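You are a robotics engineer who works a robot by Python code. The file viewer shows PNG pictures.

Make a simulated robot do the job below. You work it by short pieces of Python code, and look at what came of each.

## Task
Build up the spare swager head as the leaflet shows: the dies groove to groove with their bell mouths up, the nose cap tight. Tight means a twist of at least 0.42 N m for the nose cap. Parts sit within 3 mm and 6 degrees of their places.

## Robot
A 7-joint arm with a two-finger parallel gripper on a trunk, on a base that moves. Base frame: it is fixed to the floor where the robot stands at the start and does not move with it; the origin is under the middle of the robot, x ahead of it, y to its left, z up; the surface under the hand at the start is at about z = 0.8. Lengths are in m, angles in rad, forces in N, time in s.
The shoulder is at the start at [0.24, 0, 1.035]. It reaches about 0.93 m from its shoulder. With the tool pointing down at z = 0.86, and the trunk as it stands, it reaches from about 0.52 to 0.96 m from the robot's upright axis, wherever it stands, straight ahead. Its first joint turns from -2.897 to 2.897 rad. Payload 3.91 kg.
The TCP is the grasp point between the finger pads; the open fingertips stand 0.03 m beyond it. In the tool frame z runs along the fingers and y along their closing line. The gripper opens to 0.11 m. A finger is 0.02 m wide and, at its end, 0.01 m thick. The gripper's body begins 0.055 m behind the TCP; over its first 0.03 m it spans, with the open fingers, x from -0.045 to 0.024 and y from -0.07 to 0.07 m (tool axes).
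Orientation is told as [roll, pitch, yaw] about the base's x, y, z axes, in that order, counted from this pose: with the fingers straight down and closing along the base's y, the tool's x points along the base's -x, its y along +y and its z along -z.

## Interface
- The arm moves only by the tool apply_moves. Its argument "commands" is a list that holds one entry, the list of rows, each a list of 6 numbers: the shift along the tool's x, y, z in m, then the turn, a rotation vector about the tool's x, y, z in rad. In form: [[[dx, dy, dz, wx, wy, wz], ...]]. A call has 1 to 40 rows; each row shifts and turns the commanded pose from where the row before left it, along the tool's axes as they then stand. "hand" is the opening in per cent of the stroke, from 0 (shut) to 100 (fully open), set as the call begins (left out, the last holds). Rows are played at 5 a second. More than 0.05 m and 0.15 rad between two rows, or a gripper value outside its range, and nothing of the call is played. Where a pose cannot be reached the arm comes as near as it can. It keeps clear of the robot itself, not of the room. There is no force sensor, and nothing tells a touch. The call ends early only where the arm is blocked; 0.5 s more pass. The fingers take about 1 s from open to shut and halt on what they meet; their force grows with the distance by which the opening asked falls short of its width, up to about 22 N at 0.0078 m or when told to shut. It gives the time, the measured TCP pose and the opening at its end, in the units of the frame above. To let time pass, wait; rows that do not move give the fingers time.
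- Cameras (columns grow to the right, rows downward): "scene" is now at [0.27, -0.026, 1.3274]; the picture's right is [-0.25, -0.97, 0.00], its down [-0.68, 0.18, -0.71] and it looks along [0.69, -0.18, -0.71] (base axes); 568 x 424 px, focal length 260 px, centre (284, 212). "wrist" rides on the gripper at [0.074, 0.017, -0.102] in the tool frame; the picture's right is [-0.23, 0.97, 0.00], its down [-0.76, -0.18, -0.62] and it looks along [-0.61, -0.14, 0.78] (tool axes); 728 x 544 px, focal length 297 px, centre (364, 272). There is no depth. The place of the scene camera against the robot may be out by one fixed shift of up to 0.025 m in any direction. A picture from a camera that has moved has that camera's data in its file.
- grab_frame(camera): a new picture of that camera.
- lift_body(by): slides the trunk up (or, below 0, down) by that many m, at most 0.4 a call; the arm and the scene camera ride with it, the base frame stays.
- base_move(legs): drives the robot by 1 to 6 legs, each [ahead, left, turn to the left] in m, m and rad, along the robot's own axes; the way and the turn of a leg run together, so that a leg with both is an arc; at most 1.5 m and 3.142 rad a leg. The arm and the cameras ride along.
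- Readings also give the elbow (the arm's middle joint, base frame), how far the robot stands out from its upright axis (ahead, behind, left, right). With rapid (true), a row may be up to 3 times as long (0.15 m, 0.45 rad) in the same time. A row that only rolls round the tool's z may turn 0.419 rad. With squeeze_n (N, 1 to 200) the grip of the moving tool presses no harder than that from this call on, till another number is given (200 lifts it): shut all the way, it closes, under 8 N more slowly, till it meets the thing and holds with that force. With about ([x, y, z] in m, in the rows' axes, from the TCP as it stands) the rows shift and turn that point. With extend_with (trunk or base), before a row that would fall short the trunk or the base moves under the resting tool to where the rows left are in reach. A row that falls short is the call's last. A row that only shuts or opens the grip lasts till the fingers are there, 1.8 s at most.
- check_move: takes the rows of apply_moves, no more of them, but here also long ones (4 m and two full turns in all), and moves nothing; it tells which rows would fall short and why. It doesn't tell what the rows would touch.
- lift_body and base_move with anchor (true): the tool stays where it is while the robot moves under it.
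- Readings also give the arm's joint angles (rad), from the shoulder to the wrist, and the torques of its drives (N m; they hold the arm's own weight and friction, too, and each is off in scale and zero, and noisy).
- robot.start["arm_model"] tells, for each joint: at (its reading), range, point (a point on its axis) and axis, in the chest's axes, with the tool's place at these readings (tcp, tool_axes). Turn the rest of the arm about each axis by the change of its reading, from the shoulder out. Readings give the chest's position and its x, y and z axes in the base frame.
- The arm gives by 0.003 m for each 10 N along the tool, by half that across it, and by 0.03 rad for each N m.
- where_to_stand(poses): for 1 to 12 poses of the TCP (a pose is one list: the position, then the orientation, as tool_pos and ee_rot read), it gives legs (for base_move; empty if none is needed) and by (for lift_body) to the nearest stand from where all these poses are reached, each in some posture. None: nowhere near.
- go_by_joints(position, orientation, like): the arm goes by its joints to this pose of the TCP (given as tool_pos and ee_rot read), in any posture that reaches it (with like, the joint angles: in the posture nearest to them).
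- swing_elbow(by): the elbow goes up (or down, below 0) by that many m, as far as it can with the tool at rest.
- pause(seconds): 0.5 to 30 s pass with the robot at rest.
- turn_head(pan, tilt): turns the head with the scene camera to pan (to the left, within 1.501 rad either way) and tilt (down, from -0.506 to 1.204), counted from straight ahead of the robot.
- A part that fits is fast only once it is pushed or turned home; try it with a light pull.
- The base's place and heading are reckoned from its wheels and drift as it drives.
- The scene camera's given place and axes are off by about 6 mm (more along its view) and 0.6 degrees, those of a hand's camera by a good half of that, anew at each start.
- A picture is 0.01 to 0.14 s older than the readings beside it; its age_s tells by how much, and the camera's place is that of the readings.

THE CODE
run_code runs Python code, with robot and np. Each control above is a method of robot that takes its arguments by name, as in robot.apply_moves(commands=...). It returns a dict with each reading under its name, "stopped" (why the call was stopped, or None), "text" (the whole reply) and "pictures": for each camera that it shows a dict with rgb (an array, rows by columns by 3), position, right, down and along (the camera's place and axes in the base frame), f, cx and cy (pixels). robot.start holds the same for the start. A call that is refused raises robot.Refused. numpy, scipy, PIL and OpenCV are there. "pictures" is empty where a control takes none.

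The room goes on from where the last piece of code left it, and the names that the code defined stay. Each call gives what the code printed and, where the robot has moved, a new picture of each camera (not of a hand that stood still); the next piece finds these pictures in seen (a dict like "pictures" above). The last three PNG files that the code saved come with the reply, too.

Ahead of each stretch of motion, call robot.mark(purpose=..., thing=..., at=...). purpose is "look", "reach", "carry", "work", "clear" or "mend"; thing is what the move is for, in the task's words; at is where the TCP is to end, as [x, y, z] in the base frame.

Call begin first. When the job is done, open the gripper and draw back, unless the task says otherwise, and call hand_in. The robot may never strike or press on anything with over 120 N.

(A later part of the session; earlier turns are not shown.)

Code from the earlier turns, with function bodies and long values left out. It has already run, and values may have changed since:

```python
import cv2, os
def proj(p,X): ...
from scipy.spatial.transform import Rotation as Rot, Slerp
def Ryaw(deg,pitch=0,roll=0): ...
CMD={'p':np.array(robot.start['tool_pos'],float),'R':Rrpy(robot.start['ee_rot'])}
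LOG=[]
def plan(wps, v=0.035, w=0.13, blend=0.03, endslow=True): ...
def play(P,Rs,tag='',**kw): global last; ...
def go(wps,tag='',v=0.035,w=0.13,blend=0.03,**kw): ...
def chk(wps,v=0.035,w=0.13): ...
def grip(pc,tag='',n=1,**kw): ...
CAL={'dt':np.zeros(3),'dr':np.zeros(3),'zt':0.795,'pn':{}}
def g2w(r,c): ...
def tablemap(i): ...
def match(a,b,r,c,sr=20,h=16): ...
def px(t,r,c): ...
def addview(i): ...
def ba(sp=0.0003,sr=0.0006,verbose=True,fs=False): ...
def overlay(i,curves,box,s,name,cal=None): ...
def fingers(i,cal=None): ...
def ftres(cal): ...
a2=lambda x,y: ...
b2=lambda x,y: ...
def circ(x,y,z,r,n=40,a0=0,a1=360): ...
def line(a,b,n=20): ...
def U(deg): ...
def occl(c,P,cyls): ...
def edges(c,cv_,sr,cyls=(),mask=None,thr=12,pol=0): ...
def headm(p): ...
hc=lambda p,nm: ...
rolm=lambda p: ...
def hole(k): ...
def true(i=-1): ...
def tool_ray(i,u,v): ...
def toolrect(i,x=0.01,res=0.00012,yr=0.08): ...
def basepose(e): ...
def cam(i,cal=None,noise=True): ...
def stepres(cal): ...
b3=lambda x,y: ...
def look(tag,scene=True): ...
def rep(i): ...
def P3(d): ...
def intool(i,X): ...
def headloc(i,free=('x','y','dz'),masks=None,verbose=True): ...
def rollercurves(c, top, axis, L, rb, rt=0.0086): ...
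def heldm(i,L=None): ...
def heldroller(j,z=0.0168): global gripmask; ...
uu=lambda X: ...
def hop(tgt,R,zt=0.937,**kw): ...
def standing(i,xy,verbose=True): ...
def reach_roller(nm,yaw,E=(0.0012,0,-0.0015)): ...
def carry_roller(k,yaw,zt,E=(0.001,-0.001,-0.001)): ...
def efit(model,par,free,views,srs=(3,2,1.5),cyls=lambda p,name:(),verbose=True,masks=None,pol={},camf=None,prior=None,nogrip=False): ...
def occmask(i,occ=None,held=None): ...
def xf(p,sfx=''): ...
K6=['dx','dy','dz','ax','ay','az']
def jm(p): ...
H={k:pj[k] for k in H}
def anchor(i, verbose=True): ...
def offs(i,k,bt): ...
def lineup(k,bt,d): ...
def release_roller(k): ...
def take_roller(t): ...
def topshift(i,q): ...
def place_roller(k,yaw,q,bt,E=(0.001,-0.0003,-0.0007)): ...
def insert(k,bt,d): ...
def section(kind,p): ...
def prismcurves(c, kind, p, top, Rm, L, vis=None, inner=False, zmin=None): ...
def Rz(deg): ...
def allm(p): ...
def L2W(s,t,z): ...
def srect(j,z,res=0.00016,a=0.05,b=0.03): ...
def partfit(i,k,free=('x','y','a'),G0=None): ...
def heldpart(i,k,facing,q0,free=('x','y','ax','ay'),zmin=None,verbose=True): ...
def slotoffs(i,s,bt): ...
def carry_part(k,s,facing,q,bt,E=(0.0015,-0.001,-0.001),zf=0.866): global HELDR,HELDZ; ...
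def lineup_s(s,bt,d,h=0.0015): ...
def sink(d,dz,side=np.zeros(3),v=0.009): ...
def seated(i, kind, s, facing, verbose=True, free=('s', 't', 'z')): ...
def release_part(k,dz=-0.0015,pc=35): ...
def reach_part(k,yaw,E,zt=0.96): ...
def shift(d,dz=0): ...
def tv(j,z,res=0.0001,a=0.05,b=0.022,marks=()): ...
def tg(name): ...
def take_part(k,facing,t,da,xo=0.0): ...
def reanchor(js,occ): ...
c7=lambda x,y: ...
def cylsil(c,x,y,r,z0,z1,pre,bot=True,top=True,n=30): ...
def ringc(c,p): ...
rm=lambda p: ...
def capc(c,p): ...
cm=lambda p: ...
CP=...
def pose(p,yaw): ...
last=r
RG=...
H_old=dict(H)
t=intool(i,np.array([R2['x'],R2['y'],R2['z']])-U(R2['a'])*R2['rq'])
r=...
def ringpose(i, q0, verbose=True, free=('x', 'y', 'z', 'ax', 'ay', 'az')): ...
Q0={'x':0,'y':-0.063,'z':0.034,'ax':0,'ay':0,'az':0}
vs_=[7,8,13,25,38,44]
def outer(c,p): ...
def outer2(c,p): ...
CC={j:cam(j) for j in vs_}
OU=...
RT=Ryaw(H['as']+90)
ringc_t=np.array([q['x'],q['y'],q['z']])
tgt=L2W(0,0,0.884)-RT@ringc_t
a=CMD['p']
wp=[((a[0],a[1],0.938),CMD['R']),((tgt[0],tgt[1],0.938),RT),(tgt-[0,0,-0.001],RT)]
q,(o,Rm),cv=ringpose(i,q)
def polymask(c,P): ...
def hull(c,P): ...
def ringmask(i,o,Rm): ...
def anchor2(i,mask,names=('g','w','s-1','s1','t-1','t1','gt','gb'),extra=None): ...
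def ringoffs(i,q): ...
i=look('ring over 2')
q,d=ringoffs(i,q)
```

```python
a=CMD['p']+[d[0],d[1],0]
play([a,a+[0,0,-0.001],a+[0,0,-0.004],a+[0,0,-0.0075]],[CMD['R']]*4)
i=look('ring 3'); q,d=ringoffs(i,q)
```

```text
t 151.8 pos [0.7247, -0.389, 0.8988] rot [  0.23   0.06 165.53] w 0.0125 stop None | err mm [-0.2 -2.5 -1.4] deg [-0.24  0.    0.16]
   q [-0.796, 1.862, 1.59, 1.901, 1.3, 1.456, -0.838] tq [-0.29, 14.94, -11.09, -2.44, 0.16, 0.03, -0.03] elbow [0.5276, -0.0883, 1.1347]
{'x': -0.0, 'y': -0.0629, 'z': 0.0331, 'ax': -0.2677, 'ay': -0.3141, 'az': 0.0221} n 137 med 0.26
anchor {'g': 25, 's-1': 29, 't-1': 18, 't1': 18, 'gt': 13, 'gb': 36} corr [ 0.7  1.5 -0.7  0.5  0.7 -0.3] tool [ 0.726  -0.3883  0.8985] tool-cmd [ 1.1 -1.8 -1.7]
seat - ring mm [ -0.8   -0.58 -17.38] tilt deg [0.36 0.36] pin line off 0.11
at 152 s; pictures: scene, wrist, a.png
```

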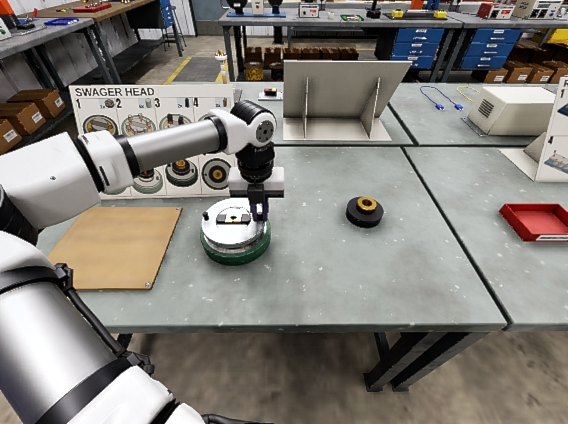

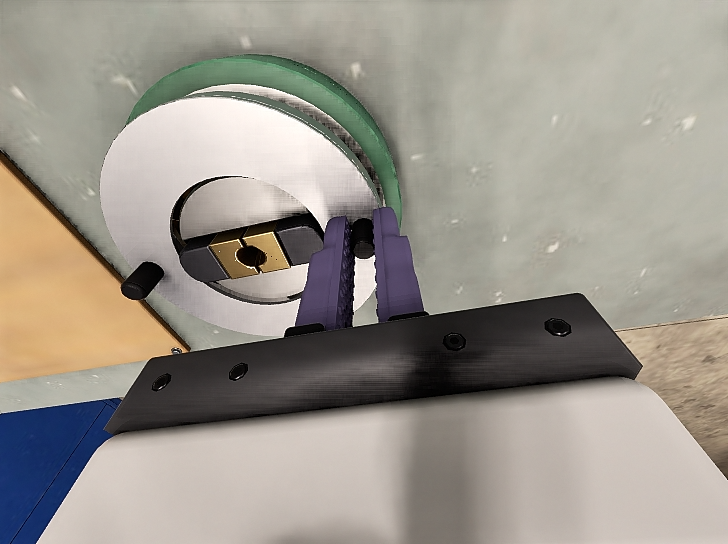

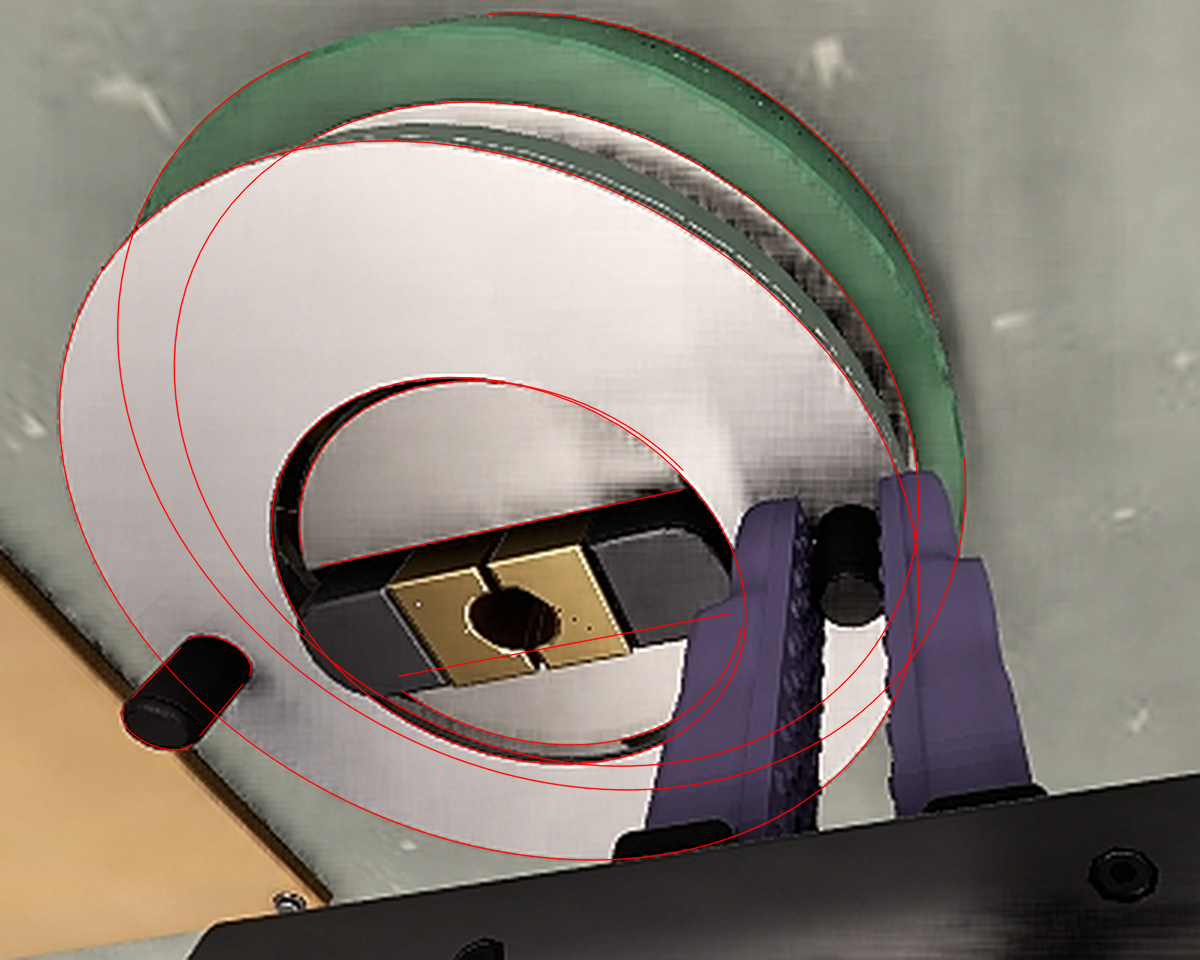

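```python
a=CMD['p']+[d[0]*0.6,d[1]*0.6,0]
play([a+[0,0,z] for z in(0,-0.002,-0.005,-0.009,-0.013,-0.016,-0.0175)],[CMD['R']]*7)
i=look('ring 4'); q,d=ringoffs(i,q)
```

```text
t 153.4 pos [0.7252, -0.3888, 0.8814] rot [  0.23   0.06 165.53] w 0.0125 stop None | err mm [ 0.8 -2.  -1.3] deg [-0.24  0.    0.16]
   q [-0.792, 1.843, 1.62, 1.911, 1.328, 1.433, -0.846] tq [0.27, 15.07, -10.74, -1.94, 0.23, 0.16, 0.0] elbow [0.5307, -0.0838, 1.1258]
{'x': -0.0001, 'y': -0.0629, 'z': 0.0332, 'ax': -0.1749, 'ay': -0.1458, 'az': 0.125} n 120 med 0.12
anchor {'g': 12, 's-1': 26, 't-1': 25, 'gt': 20, 'gb': 39} corr [-0.3  0.7  0.2  0.6  0.5 -0.3] tool [ 0.725  -0.3882  0.8818] tool-cmd [ 0.5 -1.4 -0.9]
seat - ring mm [ 0.27 -0.67 -0.57] tilt deg [0.18 0.29] pin line off 0.03
at 153 s; pictures: scene, wrist, a.png
```

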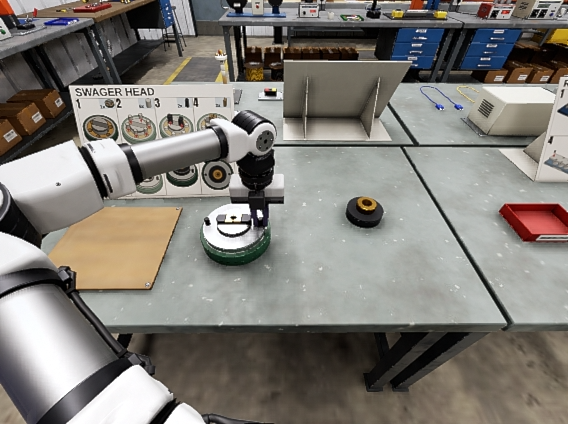

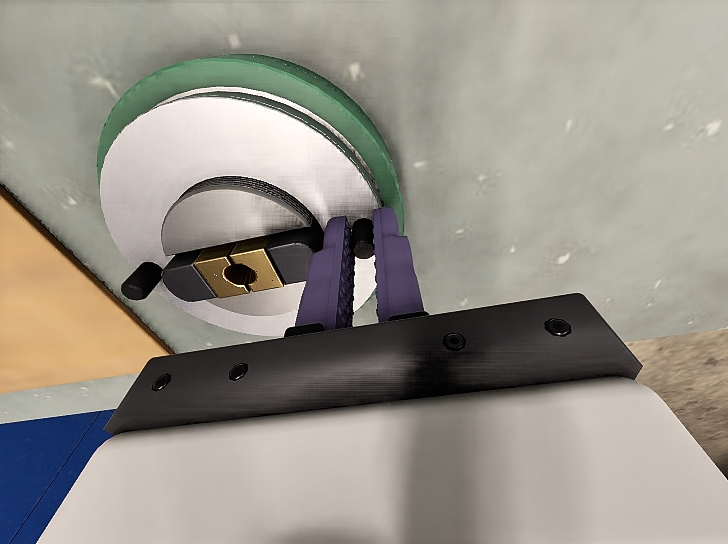

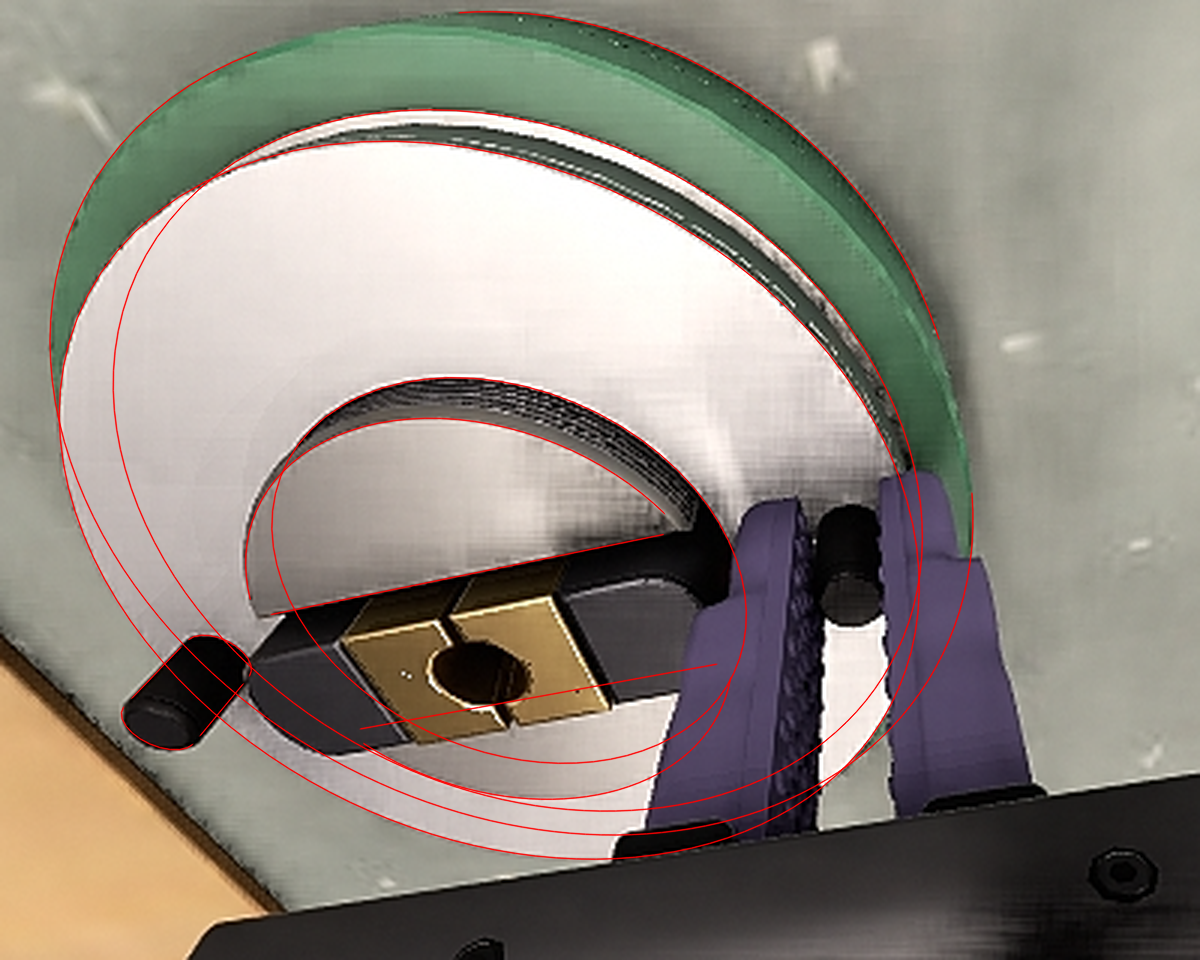

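```python
play([CMD['p']+[0,0,-0.0012]],[CMD['R']])
robot.mark(purpose='clear',thing='ring',at=list(CMD['p']))
grip(17); i=look('ring released'); q,d=ringoffs(i,q)
print(chk([(CMD['p']+[0,0,0.05],CMD['R']),((CP['x'],CP['y'],0.93),Ryaw(225)),((CP['x'],CP['y'],0.86),Ryaw(225))]))
print(last['text'])
```

```text
t 153.8 pos [0.7252, -0.3889, 0.881] rot [  0.     0.11 165.53] w 0.0125 stop None | err mm [ 0.8 -2.1 -0.5] deg [-0.03 -0.11  0.16]
   q [-0.791, 1.843, 1.621, 1.911, 1.33, 1.433, -0.848] tq [0.16, 14.66, -10.57, -2.27, 0.15, -0.02, -0.03] elbow [0.528, -0.0845, 1.1272]
t 154.6 pos [0.7252, -0.3889, 0.8809] rot [  0.     0.11 165.53] w 0.0192 stop None | err mm [ 0.8 -2.1 -0.6] deg [-0.03 -0.11  0.16]
   q [-0.791, 1.843, 1.623, 1.911, 1.33, 1.433, -0.848] tq [-0.03, 13.74, -10.34, -1.99, 0.0, -0.07, 0.09] elbow [0.528, -0.0845, 1.1272]
{'x': -0.0001, 'y': -0.0629, 'z': 0.0336, 'ax': 0.0312, 'ay': -0.233, 'az': 0.1658} n 123 med 0.26
anchor {'g': 19, 's-1': 26, 't-1': 24, 'gt': 22, 'gb': 37} corr [-0.3  0.9  0.1  0.9  0.8 -0.4] tool [ 0.7248 -0.3882  0.8811] tool-cmd [ 0.4 -1.4 -0.4]
seat - ring mm [ 0.38 -0.87  0.24] tilt deg [ 0.14 -0.17] pin line off -0.01
every row is in reach
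time_s: 154.6
tool_pos: [0.7252, -0.3889, 0.8809]
ee_rot: [0.0, 0.002, 2.889]
grip_width: 0.0192
joint angles: [-0.791, 1.843, 1.623, 1.911, 1.33, 1.433, -0.848]
joint torques: [-0.03, 13.74, -10.34, -1.99, 0.0, -0.07, 0.09]
elbow: [0.528, -0.0845, 1.1272]
joints allow a turn about the tool's z of: [3.84, -2.269]
trunk travel left (down, up): [-0.547, 0.135]
robot x, y, heading: [0.0208, -0.3072, -0.005]
stands out: [0.797, 0.34, 0.34, 0.34]
chest position: [0.1625, -0.3076, 1.0328]
chest axes: [[1.0, -0.0022, 0.0], [0.0022, 1.0, 0.0], [0.0, 0.0, 1.0]]
head pan, tilt: [-0.253, 0.784]
at 155 s; pictures: scene, wrist, a.png
```

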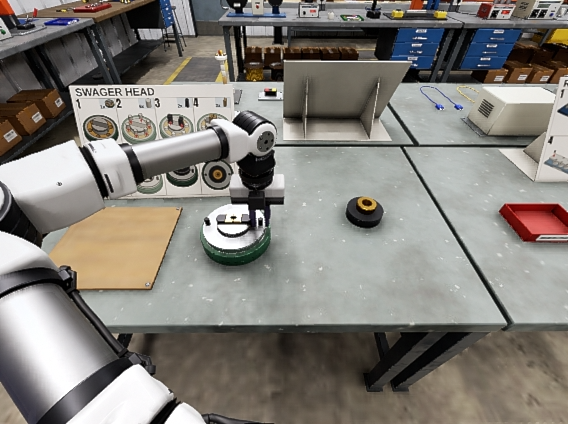

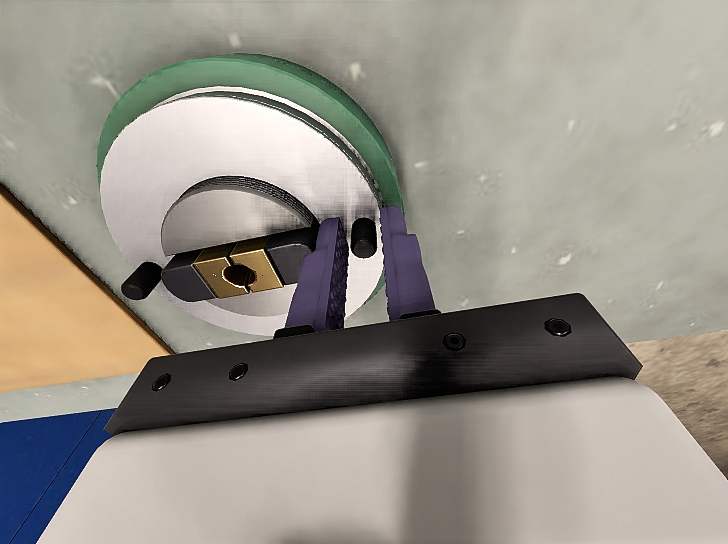

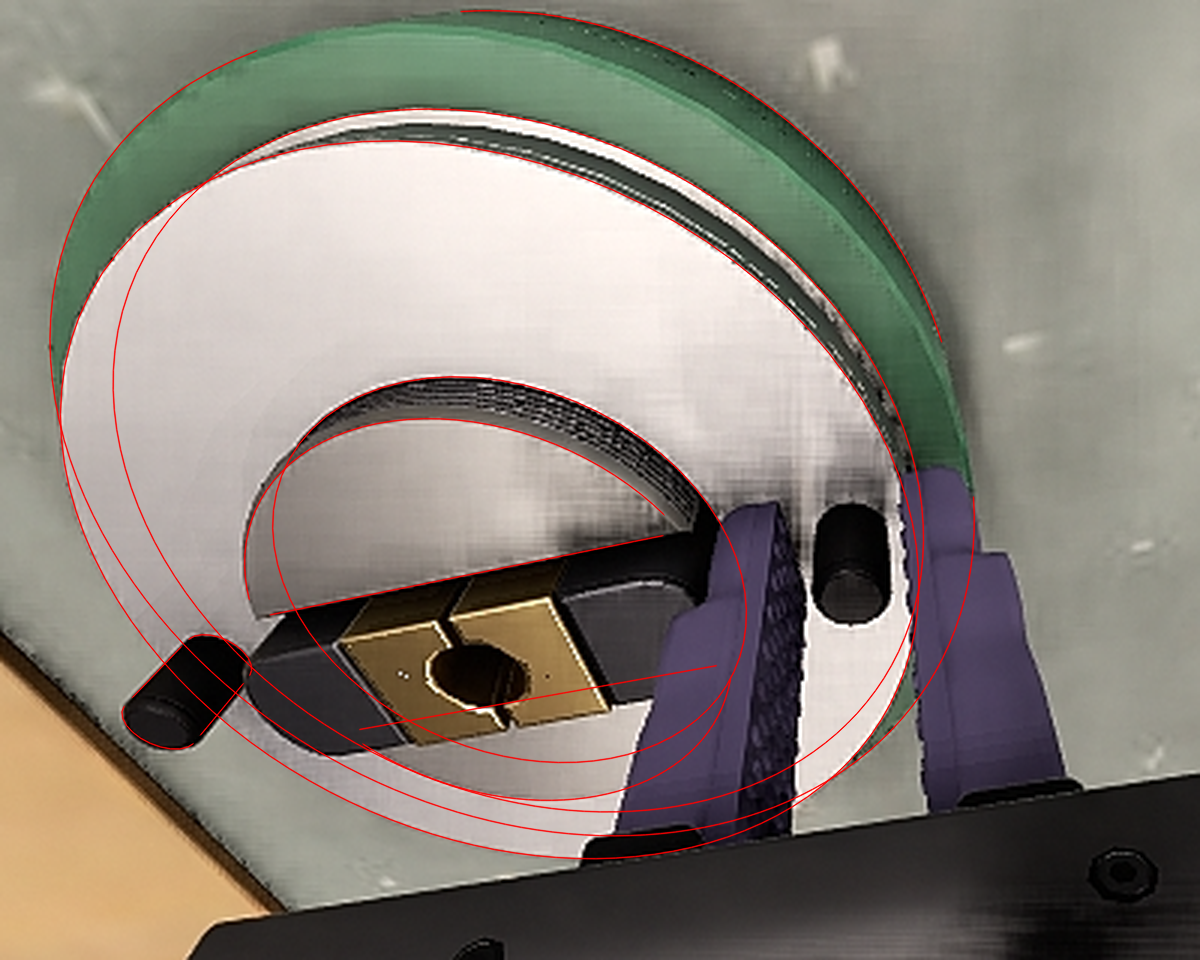

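```python
RING_OFF=-np.array([0.0003,-0.0007])
go([(CMD['p']+U(H['as'])*-0.001+[0,0,0.04],CMD['R'])],v=0.03)
i=look('above ring')
tgt=np.array([CP['x'],CP['y'],0.825+0.033+0.002])
robot.mark(purpose='reach',thing='nose cap',at=list(tgt))
go([((tgt[0]-0.0005,tgt[1]+0.001,0.93),Ryaw(225)),(tgt-[0.0005,-0.001,-0.0005],Ryaw(225))],hand=66,blend=0.035)
i=look('at cap'); c=cam(i)
capcyl=lambda p,nm:[(p['x'],p['y'],p['rb'],p['zl'],p['zt'])] if nm.startswith('lid') else []
def capz(c,p): return {k:v+[0,0,p['dz']] for k,v in capc(c,p).items()}
C2=efit(lambda p:capz(c,p),{**CP,'dz':0.},['x','y','dz'],[i],srs=(8,5,3,2,1.5),cyls=capcyl,prior={'dz':0.001})
t=intool(i,[C2['x'],C2['y'],C2['zl']+C2['dz']]); print('lid centre in tool',t)
overlay(i,list(capz(c,C2).values()),(230,110,510,350),4,'a.png');
```

```text
t 155.8 pos [0.7248, -0.39, 0.9204] rot [  0.     0.11 165.53] w 0.0192 stop None | err mm [ 0.6 -2.2 -1.1] deg [-0.03 -0.11  0.16]
   q [-0.796, 1.888, 1.559, 1.888, 1.265, 1.482, -0.834] tq [0.13, 13.33, -9.98, -2.23, 0.12, -0.11, 0.11] elbow [0.5277, -0.0908, 1.1445]
t 158.9 pos [0.7333, -0.6757, 0.8612] rot [   0.52   -0.06 -134.82] w 0.0723 stop None | err mm [ 2.  -2.3  0.7] deg [-0.4  -0.32  0.18]
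   q [-0.021, 1.813, 1.777, 1.391, 1.293, 1.41, -2.114] tq [0.14, 17.86, -10.07, -2.3, 0.06, -0.03, 0.06] elbow [0.6129, -0.3351, 1.1116]
{'x': 0.7334, 'y': -0.6757, 'dz': 0.0002} n 195 med 0.24
lid centre in tool [-0.0008 -0.0006  0.0361]
at 159 s; pictures: scene, wrist, a.png
```

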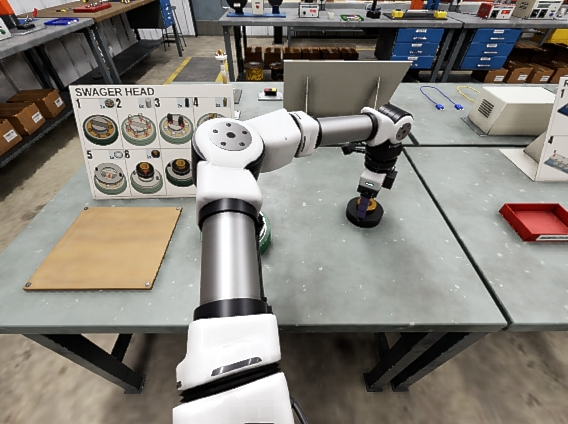

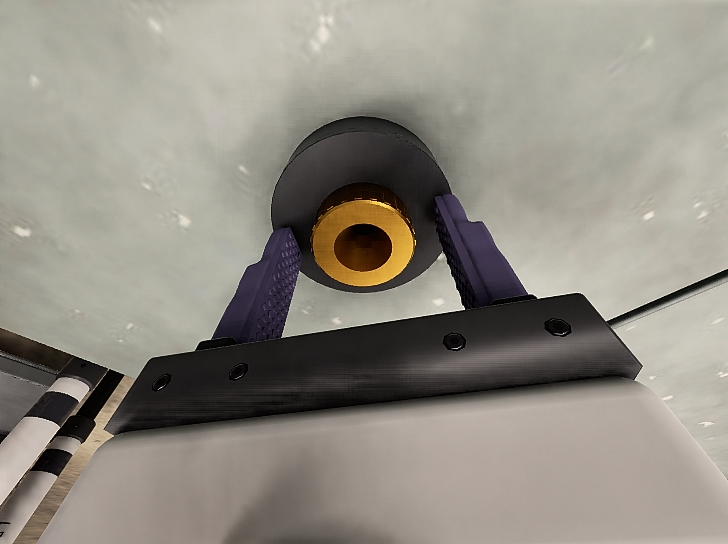

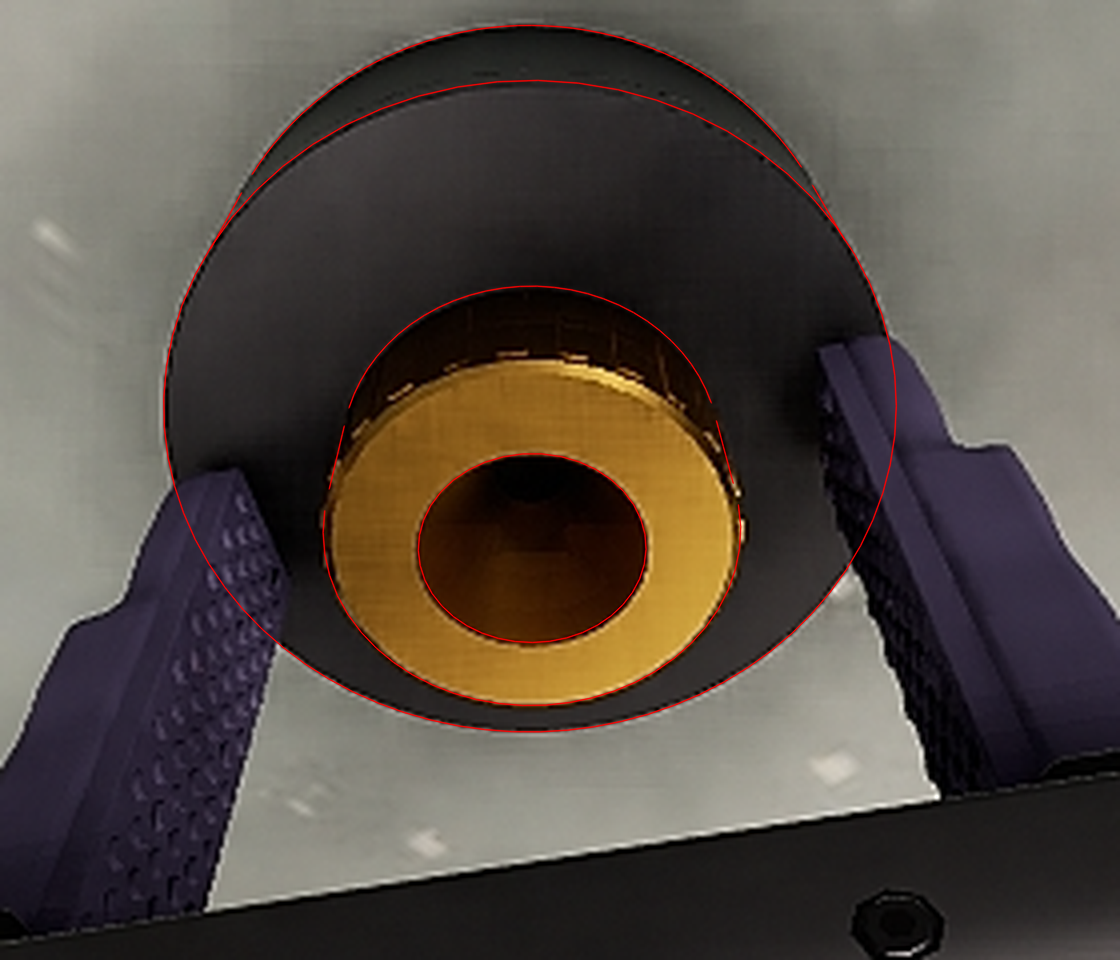

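```python
d=CMD['R']@np.array([t[0],t[1],t[2]-0.0345])
Rl=Rot.from_rotvec(np.radians([0.3,0.25,0])).as_matrix()@CMD['R']
r=play([CMD['p']+d]*6,[Rl]*6,hand=40,squeeze_n=7)
if r['grip_width']>0.0515: r=grip(38)
def cappose(i,q0,verbose=True,free=('x','y','z','ax','ay'),skip=()):
    c=cam(i)
    def T(q):
        Rm=Rot.from_rotvec(np.radians([q['ax'],q['ay'],0])).as_matrix()@np.diag([1,-1,-1.])
        return c['p']+c['R']@np.array([q['x'],q['y'],q['z']]),c['R']@Rm
    def m(q):
        o,Rm=T(q); cl={'position':Rm.T@(c['position']-o)}
        cv=capc(cl,{**CP,'x':0,'y':0,'zl':0,'zt':0.020,'z0':-0.0277})
        cv['lid']=np.vstack([circ(0,0,0,CP['rl'],40,70,290)])
        return {k:v@Rm.T+o for k,v in cv.items() if k not in skip}
    q=efit(m,q0,list(free),[i],srs=(5,3,2,1.5),verbose=verbose,prior={k:0.5 for k in('ax','ay') if k in free}); return q,T(q),m(q)
i=look('held cap'); qc,(o,Rm),cv=cappose(i,{'x':0,'y':0,'z':0.0345,'ax':0,'ay':0})
overlay(i,list(cv.values()),(230,100,510,340),4,'a.png');
```

```text
t 160.6 pos [0.7325, -0.6753, 0.8616] rot [  -0.17   -0.06 -134.93] w 0.0497 stop None | err mm [ 2.2 -1.8  2.7] deg [-0.22 -0.09  0.07]
   q [-0.014, 1.813, 1.778, 1.382, 1.288, 1.421, -2.114] tq [-0.04, 17.65, -9.55, -1.9, 0.05, -0.04, 0.03] elbow [0.6119, -0.3371, 1.1092]
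{'x': 0.0002, 'y': 0.0003, 'z': 0.0354, 'ax': -0.1157, 'ay': 0.236} n 165 med 0.17
at 161 s; pictures: scene, wrist, a.png
```

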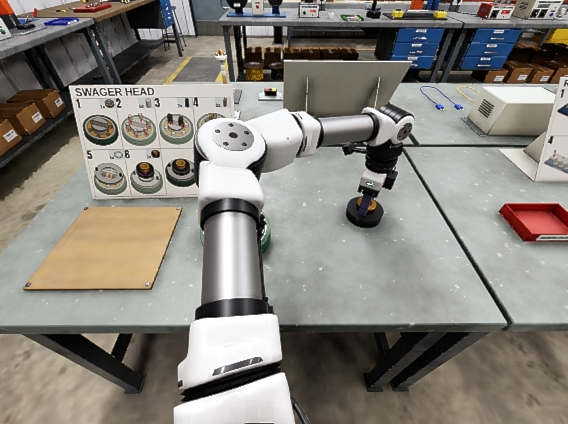

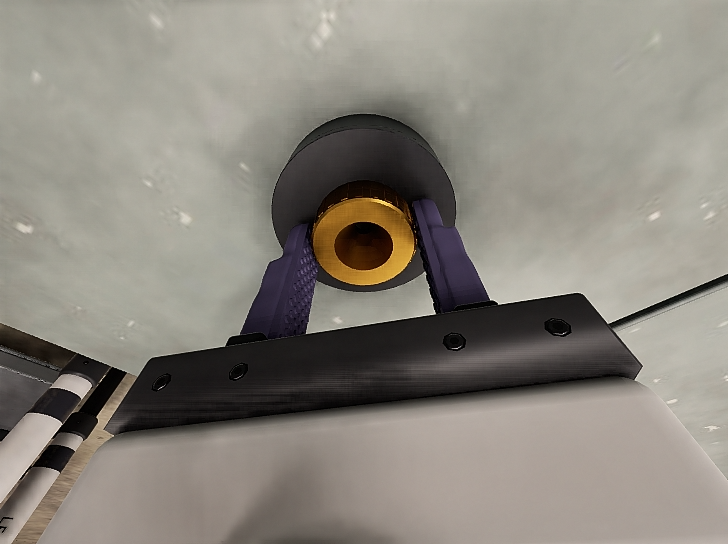

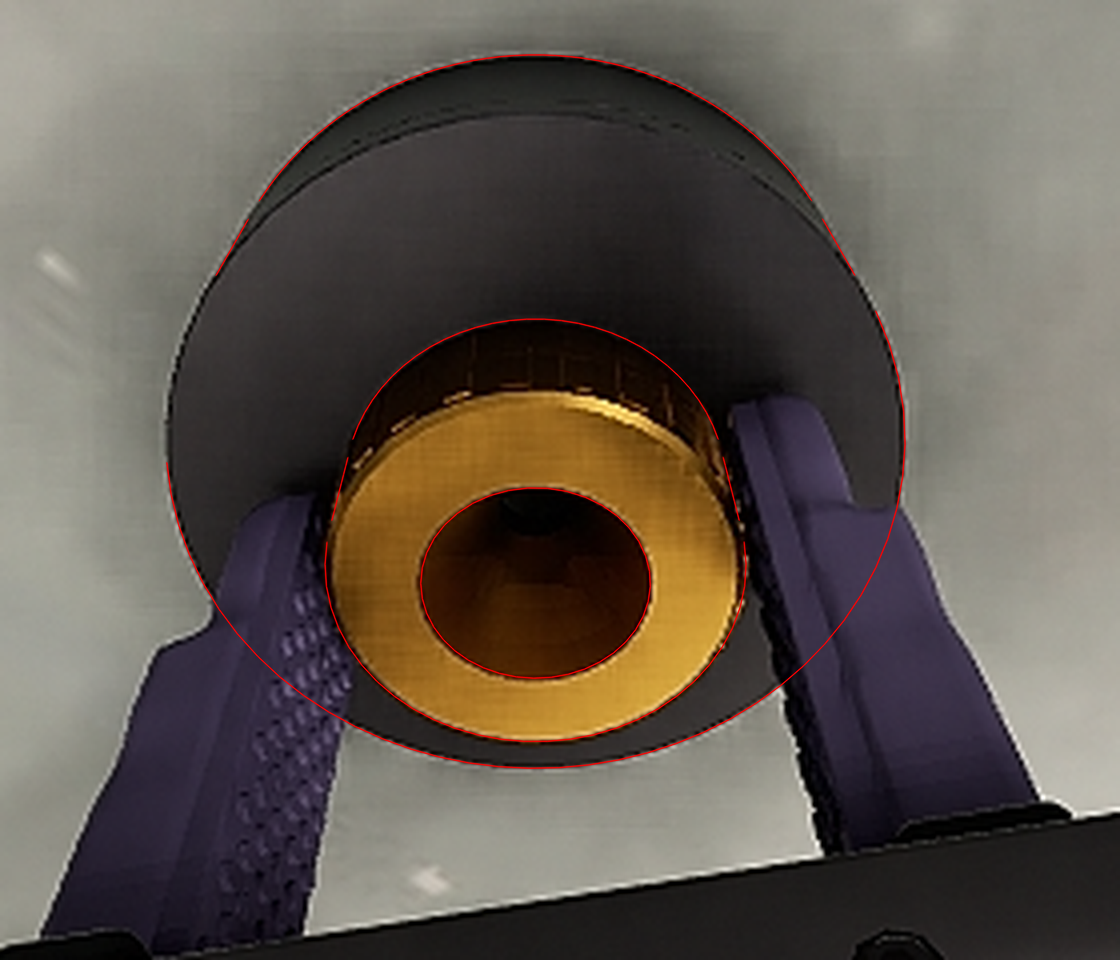

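```python
Y0=280.
tgt=L2W(0,0,0.940); a=CMD['p']; E=np.array([0.001,-0.001,0])
wp=[((a[0],a[1],0.96),CMD['R']),((tgt[0]-E[0],tgt[1]-E[1],0.96),Ryaw(Y0)),(tgt-E,Ryaw(Y0))]
print(chk(wp))
robot.mark(purpose='carry',thing='nose cap',at=list(L2W(0,0,0.918)))
P,Rs=plan(wp,0.033,0.13,0.035); play([CMD['p']]+P,[CMD['R']]+Rs,hand=0,squeeze_n=200)
i=look('cap over'); qc,(o,Rm),cv=cappose(i,qc)
RF={**RG,'x':H['x']+RING_OFF[0],'y':H['y']+RING_OFF[1],'z':0.8477,'a':H['as']}
overlay(i,list(cv.values())+list(outer2(cam(i),H).values())+list(ringc(cam(i),RF).values()),(200,20,530,340),3.2,'a.png');
print(last['text'])
```

```text
every row is in reach
t 164.6 pos [0.7385, -0.3307, 0.9385] rot [ -0.06  -0.11 -79.93] w 0.0493 stop None | err mm [-1.4 -3.6 -1.5] deg [-0.12  0.04  0.07]
   q [-0.915, 1.894, 1.522, 1.847, 1.246, 1.525, -2.681] tq [0.26, 15.37, -12.34, -3.51, 0.05, -0.02, 0.01] elbow [0.4967, -0.0593, 1.1472]
{'x': 0.0003, 'y': 0.0001, 'z': 0.0355, 'ax': -0.2705, 'ay': 0.2378} n 151 med 0.25
time_s: 164.6
tool_pos: [0.7385, -0.3307, 0.9385]
ee_rot: [-0.001, -0.002, -1.395]
grip_width: 0.0493
joint angles: [-0.915, 1.894, 1.522, 1.847, 1.246, 1.525, -2.681]
joint torques: [0.26, 15.37, -12.34, -3.51, 0.05, -0.02, 0.01]
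elbow: [0.4967, -0.0593, 1.1472]
joints allow a turn about the tool's z of: [5.76, -0.349]
trunk travel left (down, up): [-0.547, 0.135]
robot x, y, heading: [0.0208, -0.3072, -0.005]
stands out: [0.777, 0.34, 0.34, 0.34]
chest position: [0.162, -0.3067, 1.0325]
chest axes: [[1.0, -0.0023, -0.0005], [0.0023, 1.0, 0.0001], [0.0005, -0.0001, 1.0]]
head pan, tilt: [-0.253, 0.784]
at 165 s; pictures: scene, wrist, a.png
```

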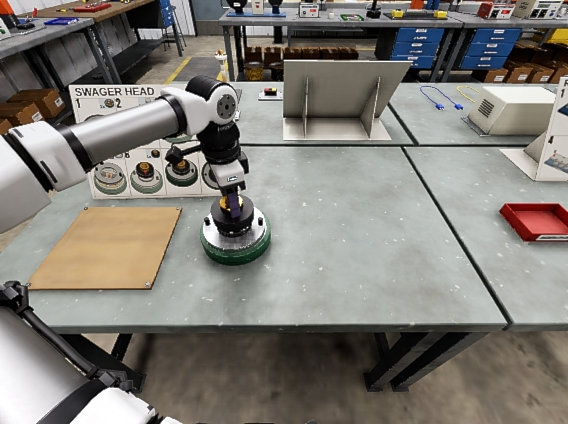

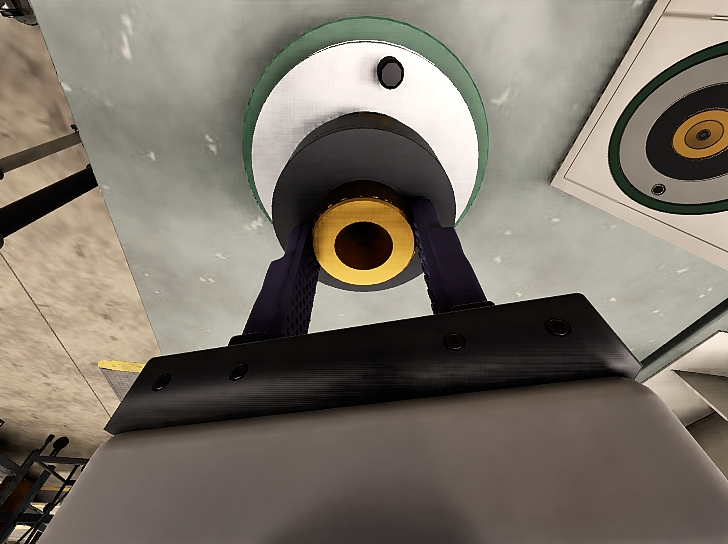

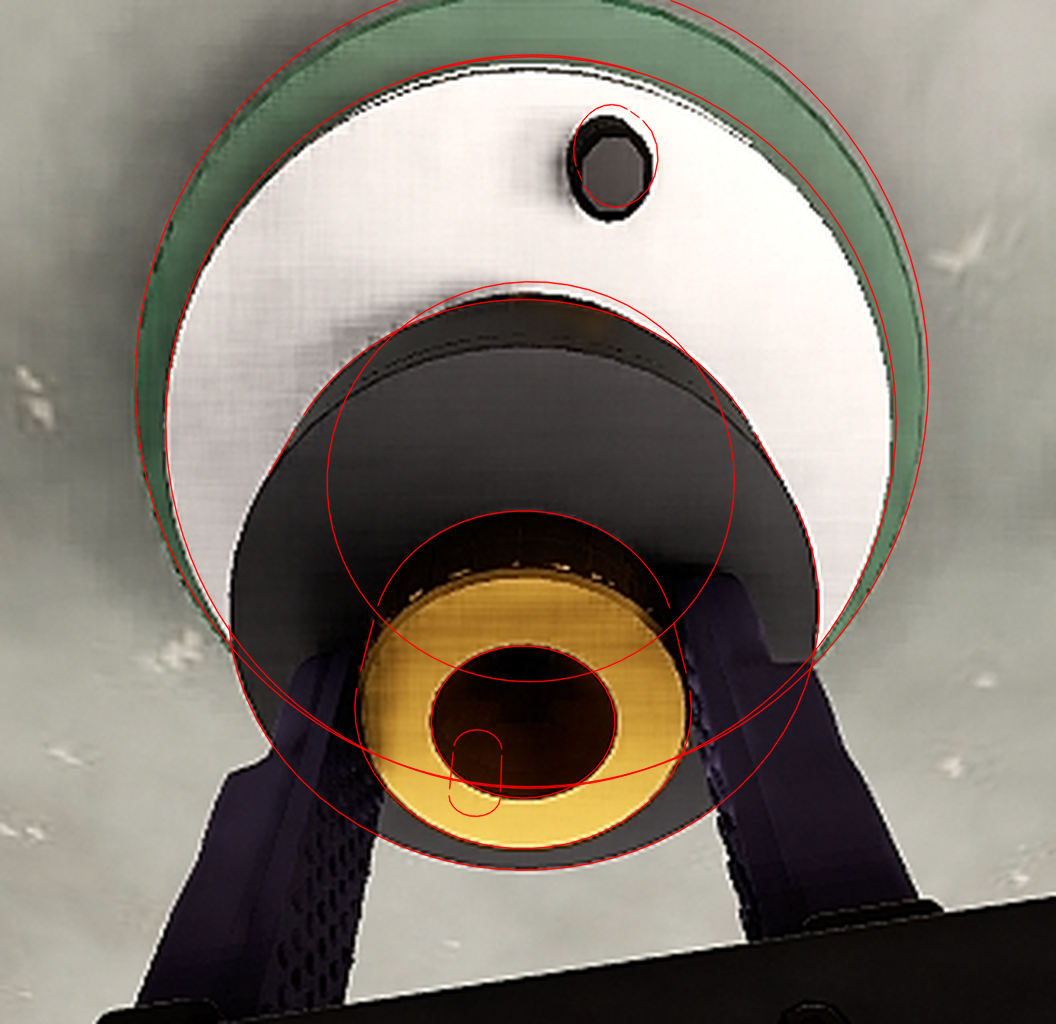

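```python
def capoffs(i,qc,draw=True):
    qc,(o,Rm),cv=cappose(i,qc); c=cam(i)
    mk=hull(c,np.vstack([circ(0,0,z,0.0495,60) for z in(0,-0.028)])@Rm.T+o)
    rc=ringc(c,RF); ex={'ro':rc['o']}
    mk2=mk.copy()
    for sg in(-1,1): q_=np.array([RF['x'],RF['y'],0])+U(RF['a'])*sg*0.063; mk2|=hull(c,np.vstack([circ(q_[0],q_[1],z,0.0075) for z in(0.848,0.868)]))
    # rim points hidden behind the ring are left out
    gt=outer2(c,H)['gt']; hid=occl(c,gt,[(RF['x'],RF['y'],0.0755,0.835,0.848)])
    idx=np.nonzero(~hid)[0]
    for n,sgm in enumerate(np.split(idx,np.nonzero(np.diff(idx)>1)[0]+1)):
        if len(sgm)>3: ex['rim%d'%n]=gt[sgm]
    c=anchor2(i,mk2,names=(),extra=ex); qc,(o,Rm),cv=cappose(i,qc,False)
    foot=o+Rm@[0,0,-0.0277]; d=L2W(0,0,0)-foot; print('axis - cap mm',(d[:2]*1000).round(2),'cap foot z',foot[2].round(4),'tilt',np.degrees(Rm[:2,2]).round(2))
    pr=efit(lambda p:{k:v for k,v in ringc(c,p).items() if k[0]=='p'},RF,['a'],[i],masks={i:mk},verbose=False) if True else RF
    print('pin line',round(pr['a'],2))
    if draw: overlay(i,list(cv.values())+list(ex.values())+[v for k,v in rc.items() if k[0]=='p'],(200,0,530,320),3,'a.png')
    return qc,d,foot[2]
qc,d,zf=capoffs(i,qc)
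go([(CMD['p']+[d[0],d[1],-0.0005],CMD['R']),(CMD['p']+[d[0],d[1],0.8722-zf],CMD['R'])],v=0.012)
i=look('cap over 2'); qc,d,zf=capoffs(i,qc)
```

```text
{'x': 0.0003, 'y': 0.0001, 'z': 0.0355, 'ax': -0.3247, 'ay': 0.2203} n 152 med 0.24
anchor {'ro': 56, 'rim0': 23, 'rim1': 28} corr [ 0.6  1.9 -0.  -0.5  0.2 -0. ] tool [ 0.7395 -0.3289  0.9385] tool-cmd [-0.4 -1.8 -1.5]
axis - cap mm [1.24 0.56] cap foot z 0.8752 tilt [-0.27 -0.08]
pin line 76.07
t 165.3 pos [0.7414, -0.3285, 0.9359] rot [ -0.06  -0.23 -79.98] w 0.0493 stop None | err mm [ 0.3 -2.  -1.1] deg [-0.24  0.02  0.01]
   q [-0.913, 1.89, 1.529, 1.84, 1.25, 1.522, -2.674] tq [-0.12, 14.99, -12.36, -3.13, 0.05, -0.02, 0.08] elbow [0.5005, -0.0579, 1.1487]
{'x': 0.0003, 'y': 0.0001, 'z': 0.0356, 'ax': -0.3526, 'ay': 0.1972} n 163 med 0.12
anchor {'ro': 59, 'rim0': 25, 'rim1': 25} corr [-0.1  0.2 -0.3 -0.2  0.1 -0. ] tool [ 0.7418 -0.328   0.9356] tool-cmd [ 0.6 -1.5 -1.4]
axis - cap mm [-1.02 -0.23] cap foot z 0.8723 tilt [-0.23  0.01]
pin line 76.01
at 165 s; pictures: scene, wrist, a.png
```

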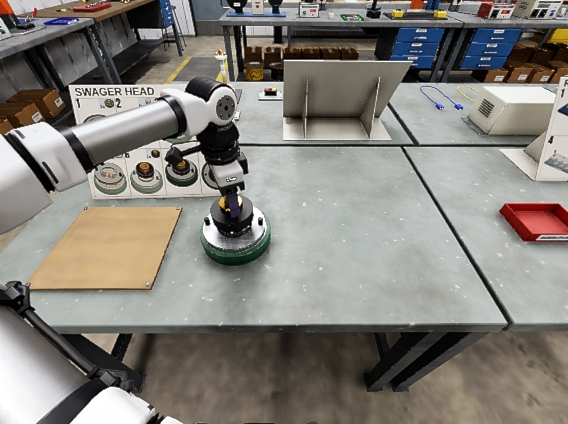

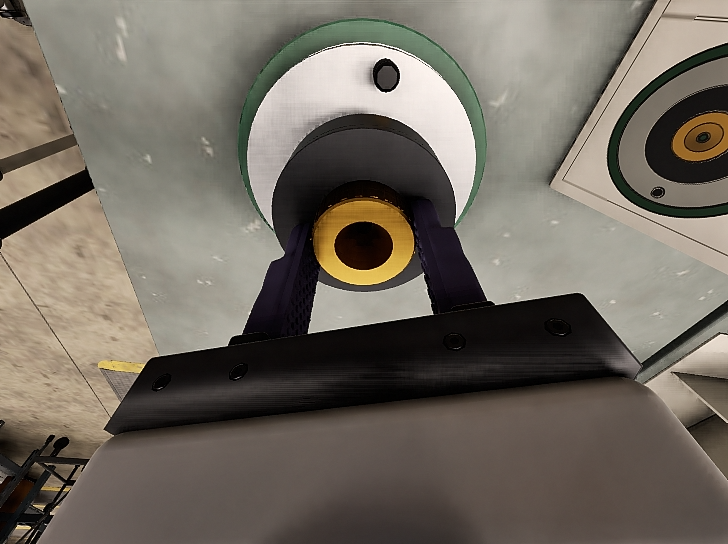

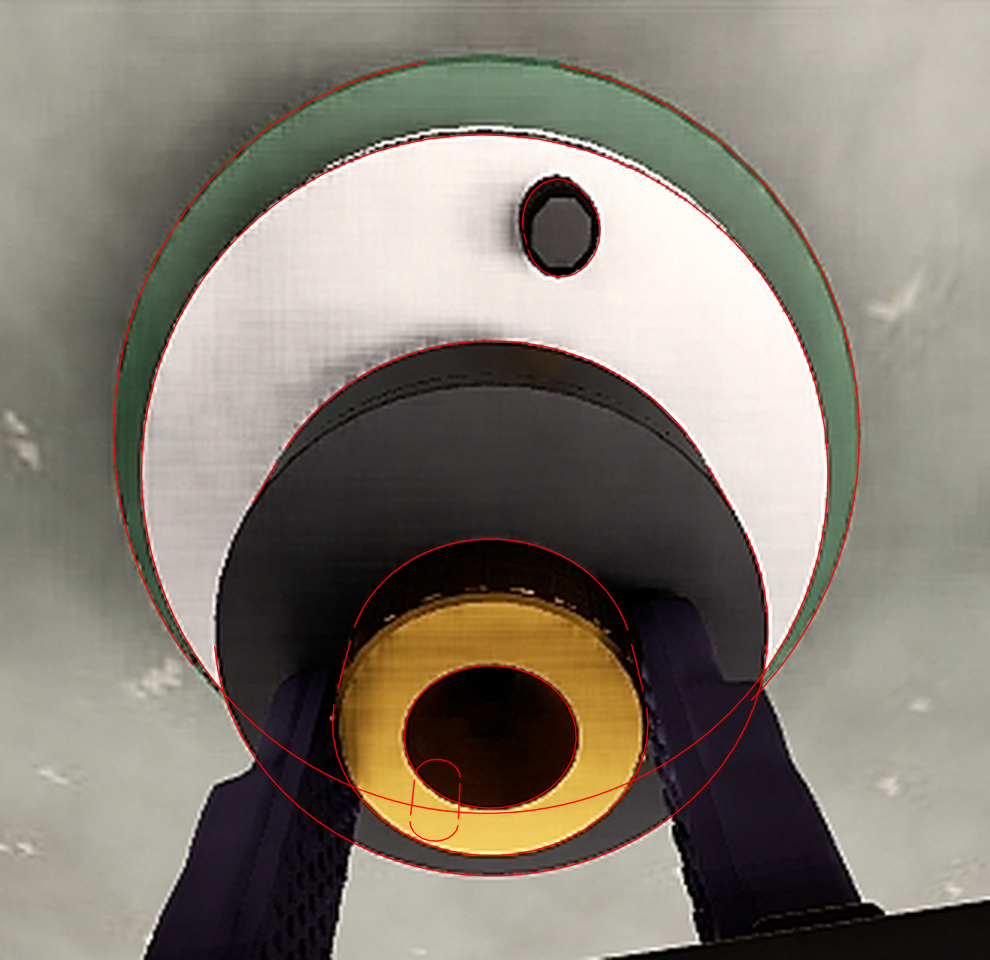

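```python
a=CMD['p']+[d[0]*0.7,d[1]*0.7,0]
play([a+[0,0,z] for z in(0,-0.0015,-0.0045,-0.008,-0.0098)],[CMD['R']]*5)
i=look('cap 3'); qc,d,zf=capoffs(i,qc)
if abs(zf-0.8625)<0.002 and np.hypot(*d[:2])<0.0013:
    a=CMD['p']+[d[0]*0.6,d[1]*0.6,0]
    play([a+[0,0,z] for z in(-0.0005,-0.0025,-0.005,-0.007,-0.008)],[CMD['R']]*5)
    i=look('cap 4'); qc,d,zf=capoffs(i,qc)
```

```text
t 166.6 pos [0.7414, -0.3284, 0.9269] rot [ -0.06  -0.23 -79.93] w 0.0493 stop None | err mm [ 1.  -1.7 -0.3] deg [-0.24  0.02  0.07]
   q [-0.913, 1.881, 1.541, 1.85, 1.264, 1.508, -2.681] tq [0.19, 15.01, -12.39, -2.75, 0.09, -0.04, 0.01] elbow [0.4979, -0.0575, 1.1407]
{'x': 0.0003, 'y': 0.0001, 'z': 0.0356, 'ax': -0.3029, 'ay': 0.1561} n 163 med 0.14
anchor {'ro': 60, 'rim0': 19, 'rim1': 25} corr [-0.   0.1  0.8 -0.5  0.3 -0. ] tool [ 0.7416 -0.3279  0.9272] tool-cmd [ 1.1 -1.2  0.1]
axis - cap mm [-0.87 -0.24] cap foot z 0.864 tilt [-0.26  0.1 ]
pin line 76.02
t 167.9 pos [0.74, -0.3291, 0.918] rot [ -0.06  -0.11 -79.98] w 0.0493 stop None | err mm [ 0.1 -2.3 -1.2] deg [-0.12  0.04  0.02]
   q [-0.911, 1.871, 1.557, 1.857, 1.276, 1.497, -2.683] tq [-0.28, 15.72, -12.99, -2.73, 0.34, -0.37, -0.1] elbow [0.5008, -0.0569, 1.1386]
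{'x': 0.0003, 'y': 0.0001, 'z': 0.0358, 'ax': -0.335, 'ay': 0.38} n 161 med 0.16
anchor {'ro': 58, 'rim0': 19, 'rim1': 28} corr [ 0.6  0.9 -0.3 -0.6  0.2 -0. ] tool [ 0.7408 -0.3281  0.9178] tool-cmd [ 0.9 -1.3 -1.4]
axis - cap mm [ 0.01 -0.33] cap foot z 0.8543 tilt [-0.22 -0.26]
pin line 76.03
at 168 s; pictures: scene, wrist, a.png
```

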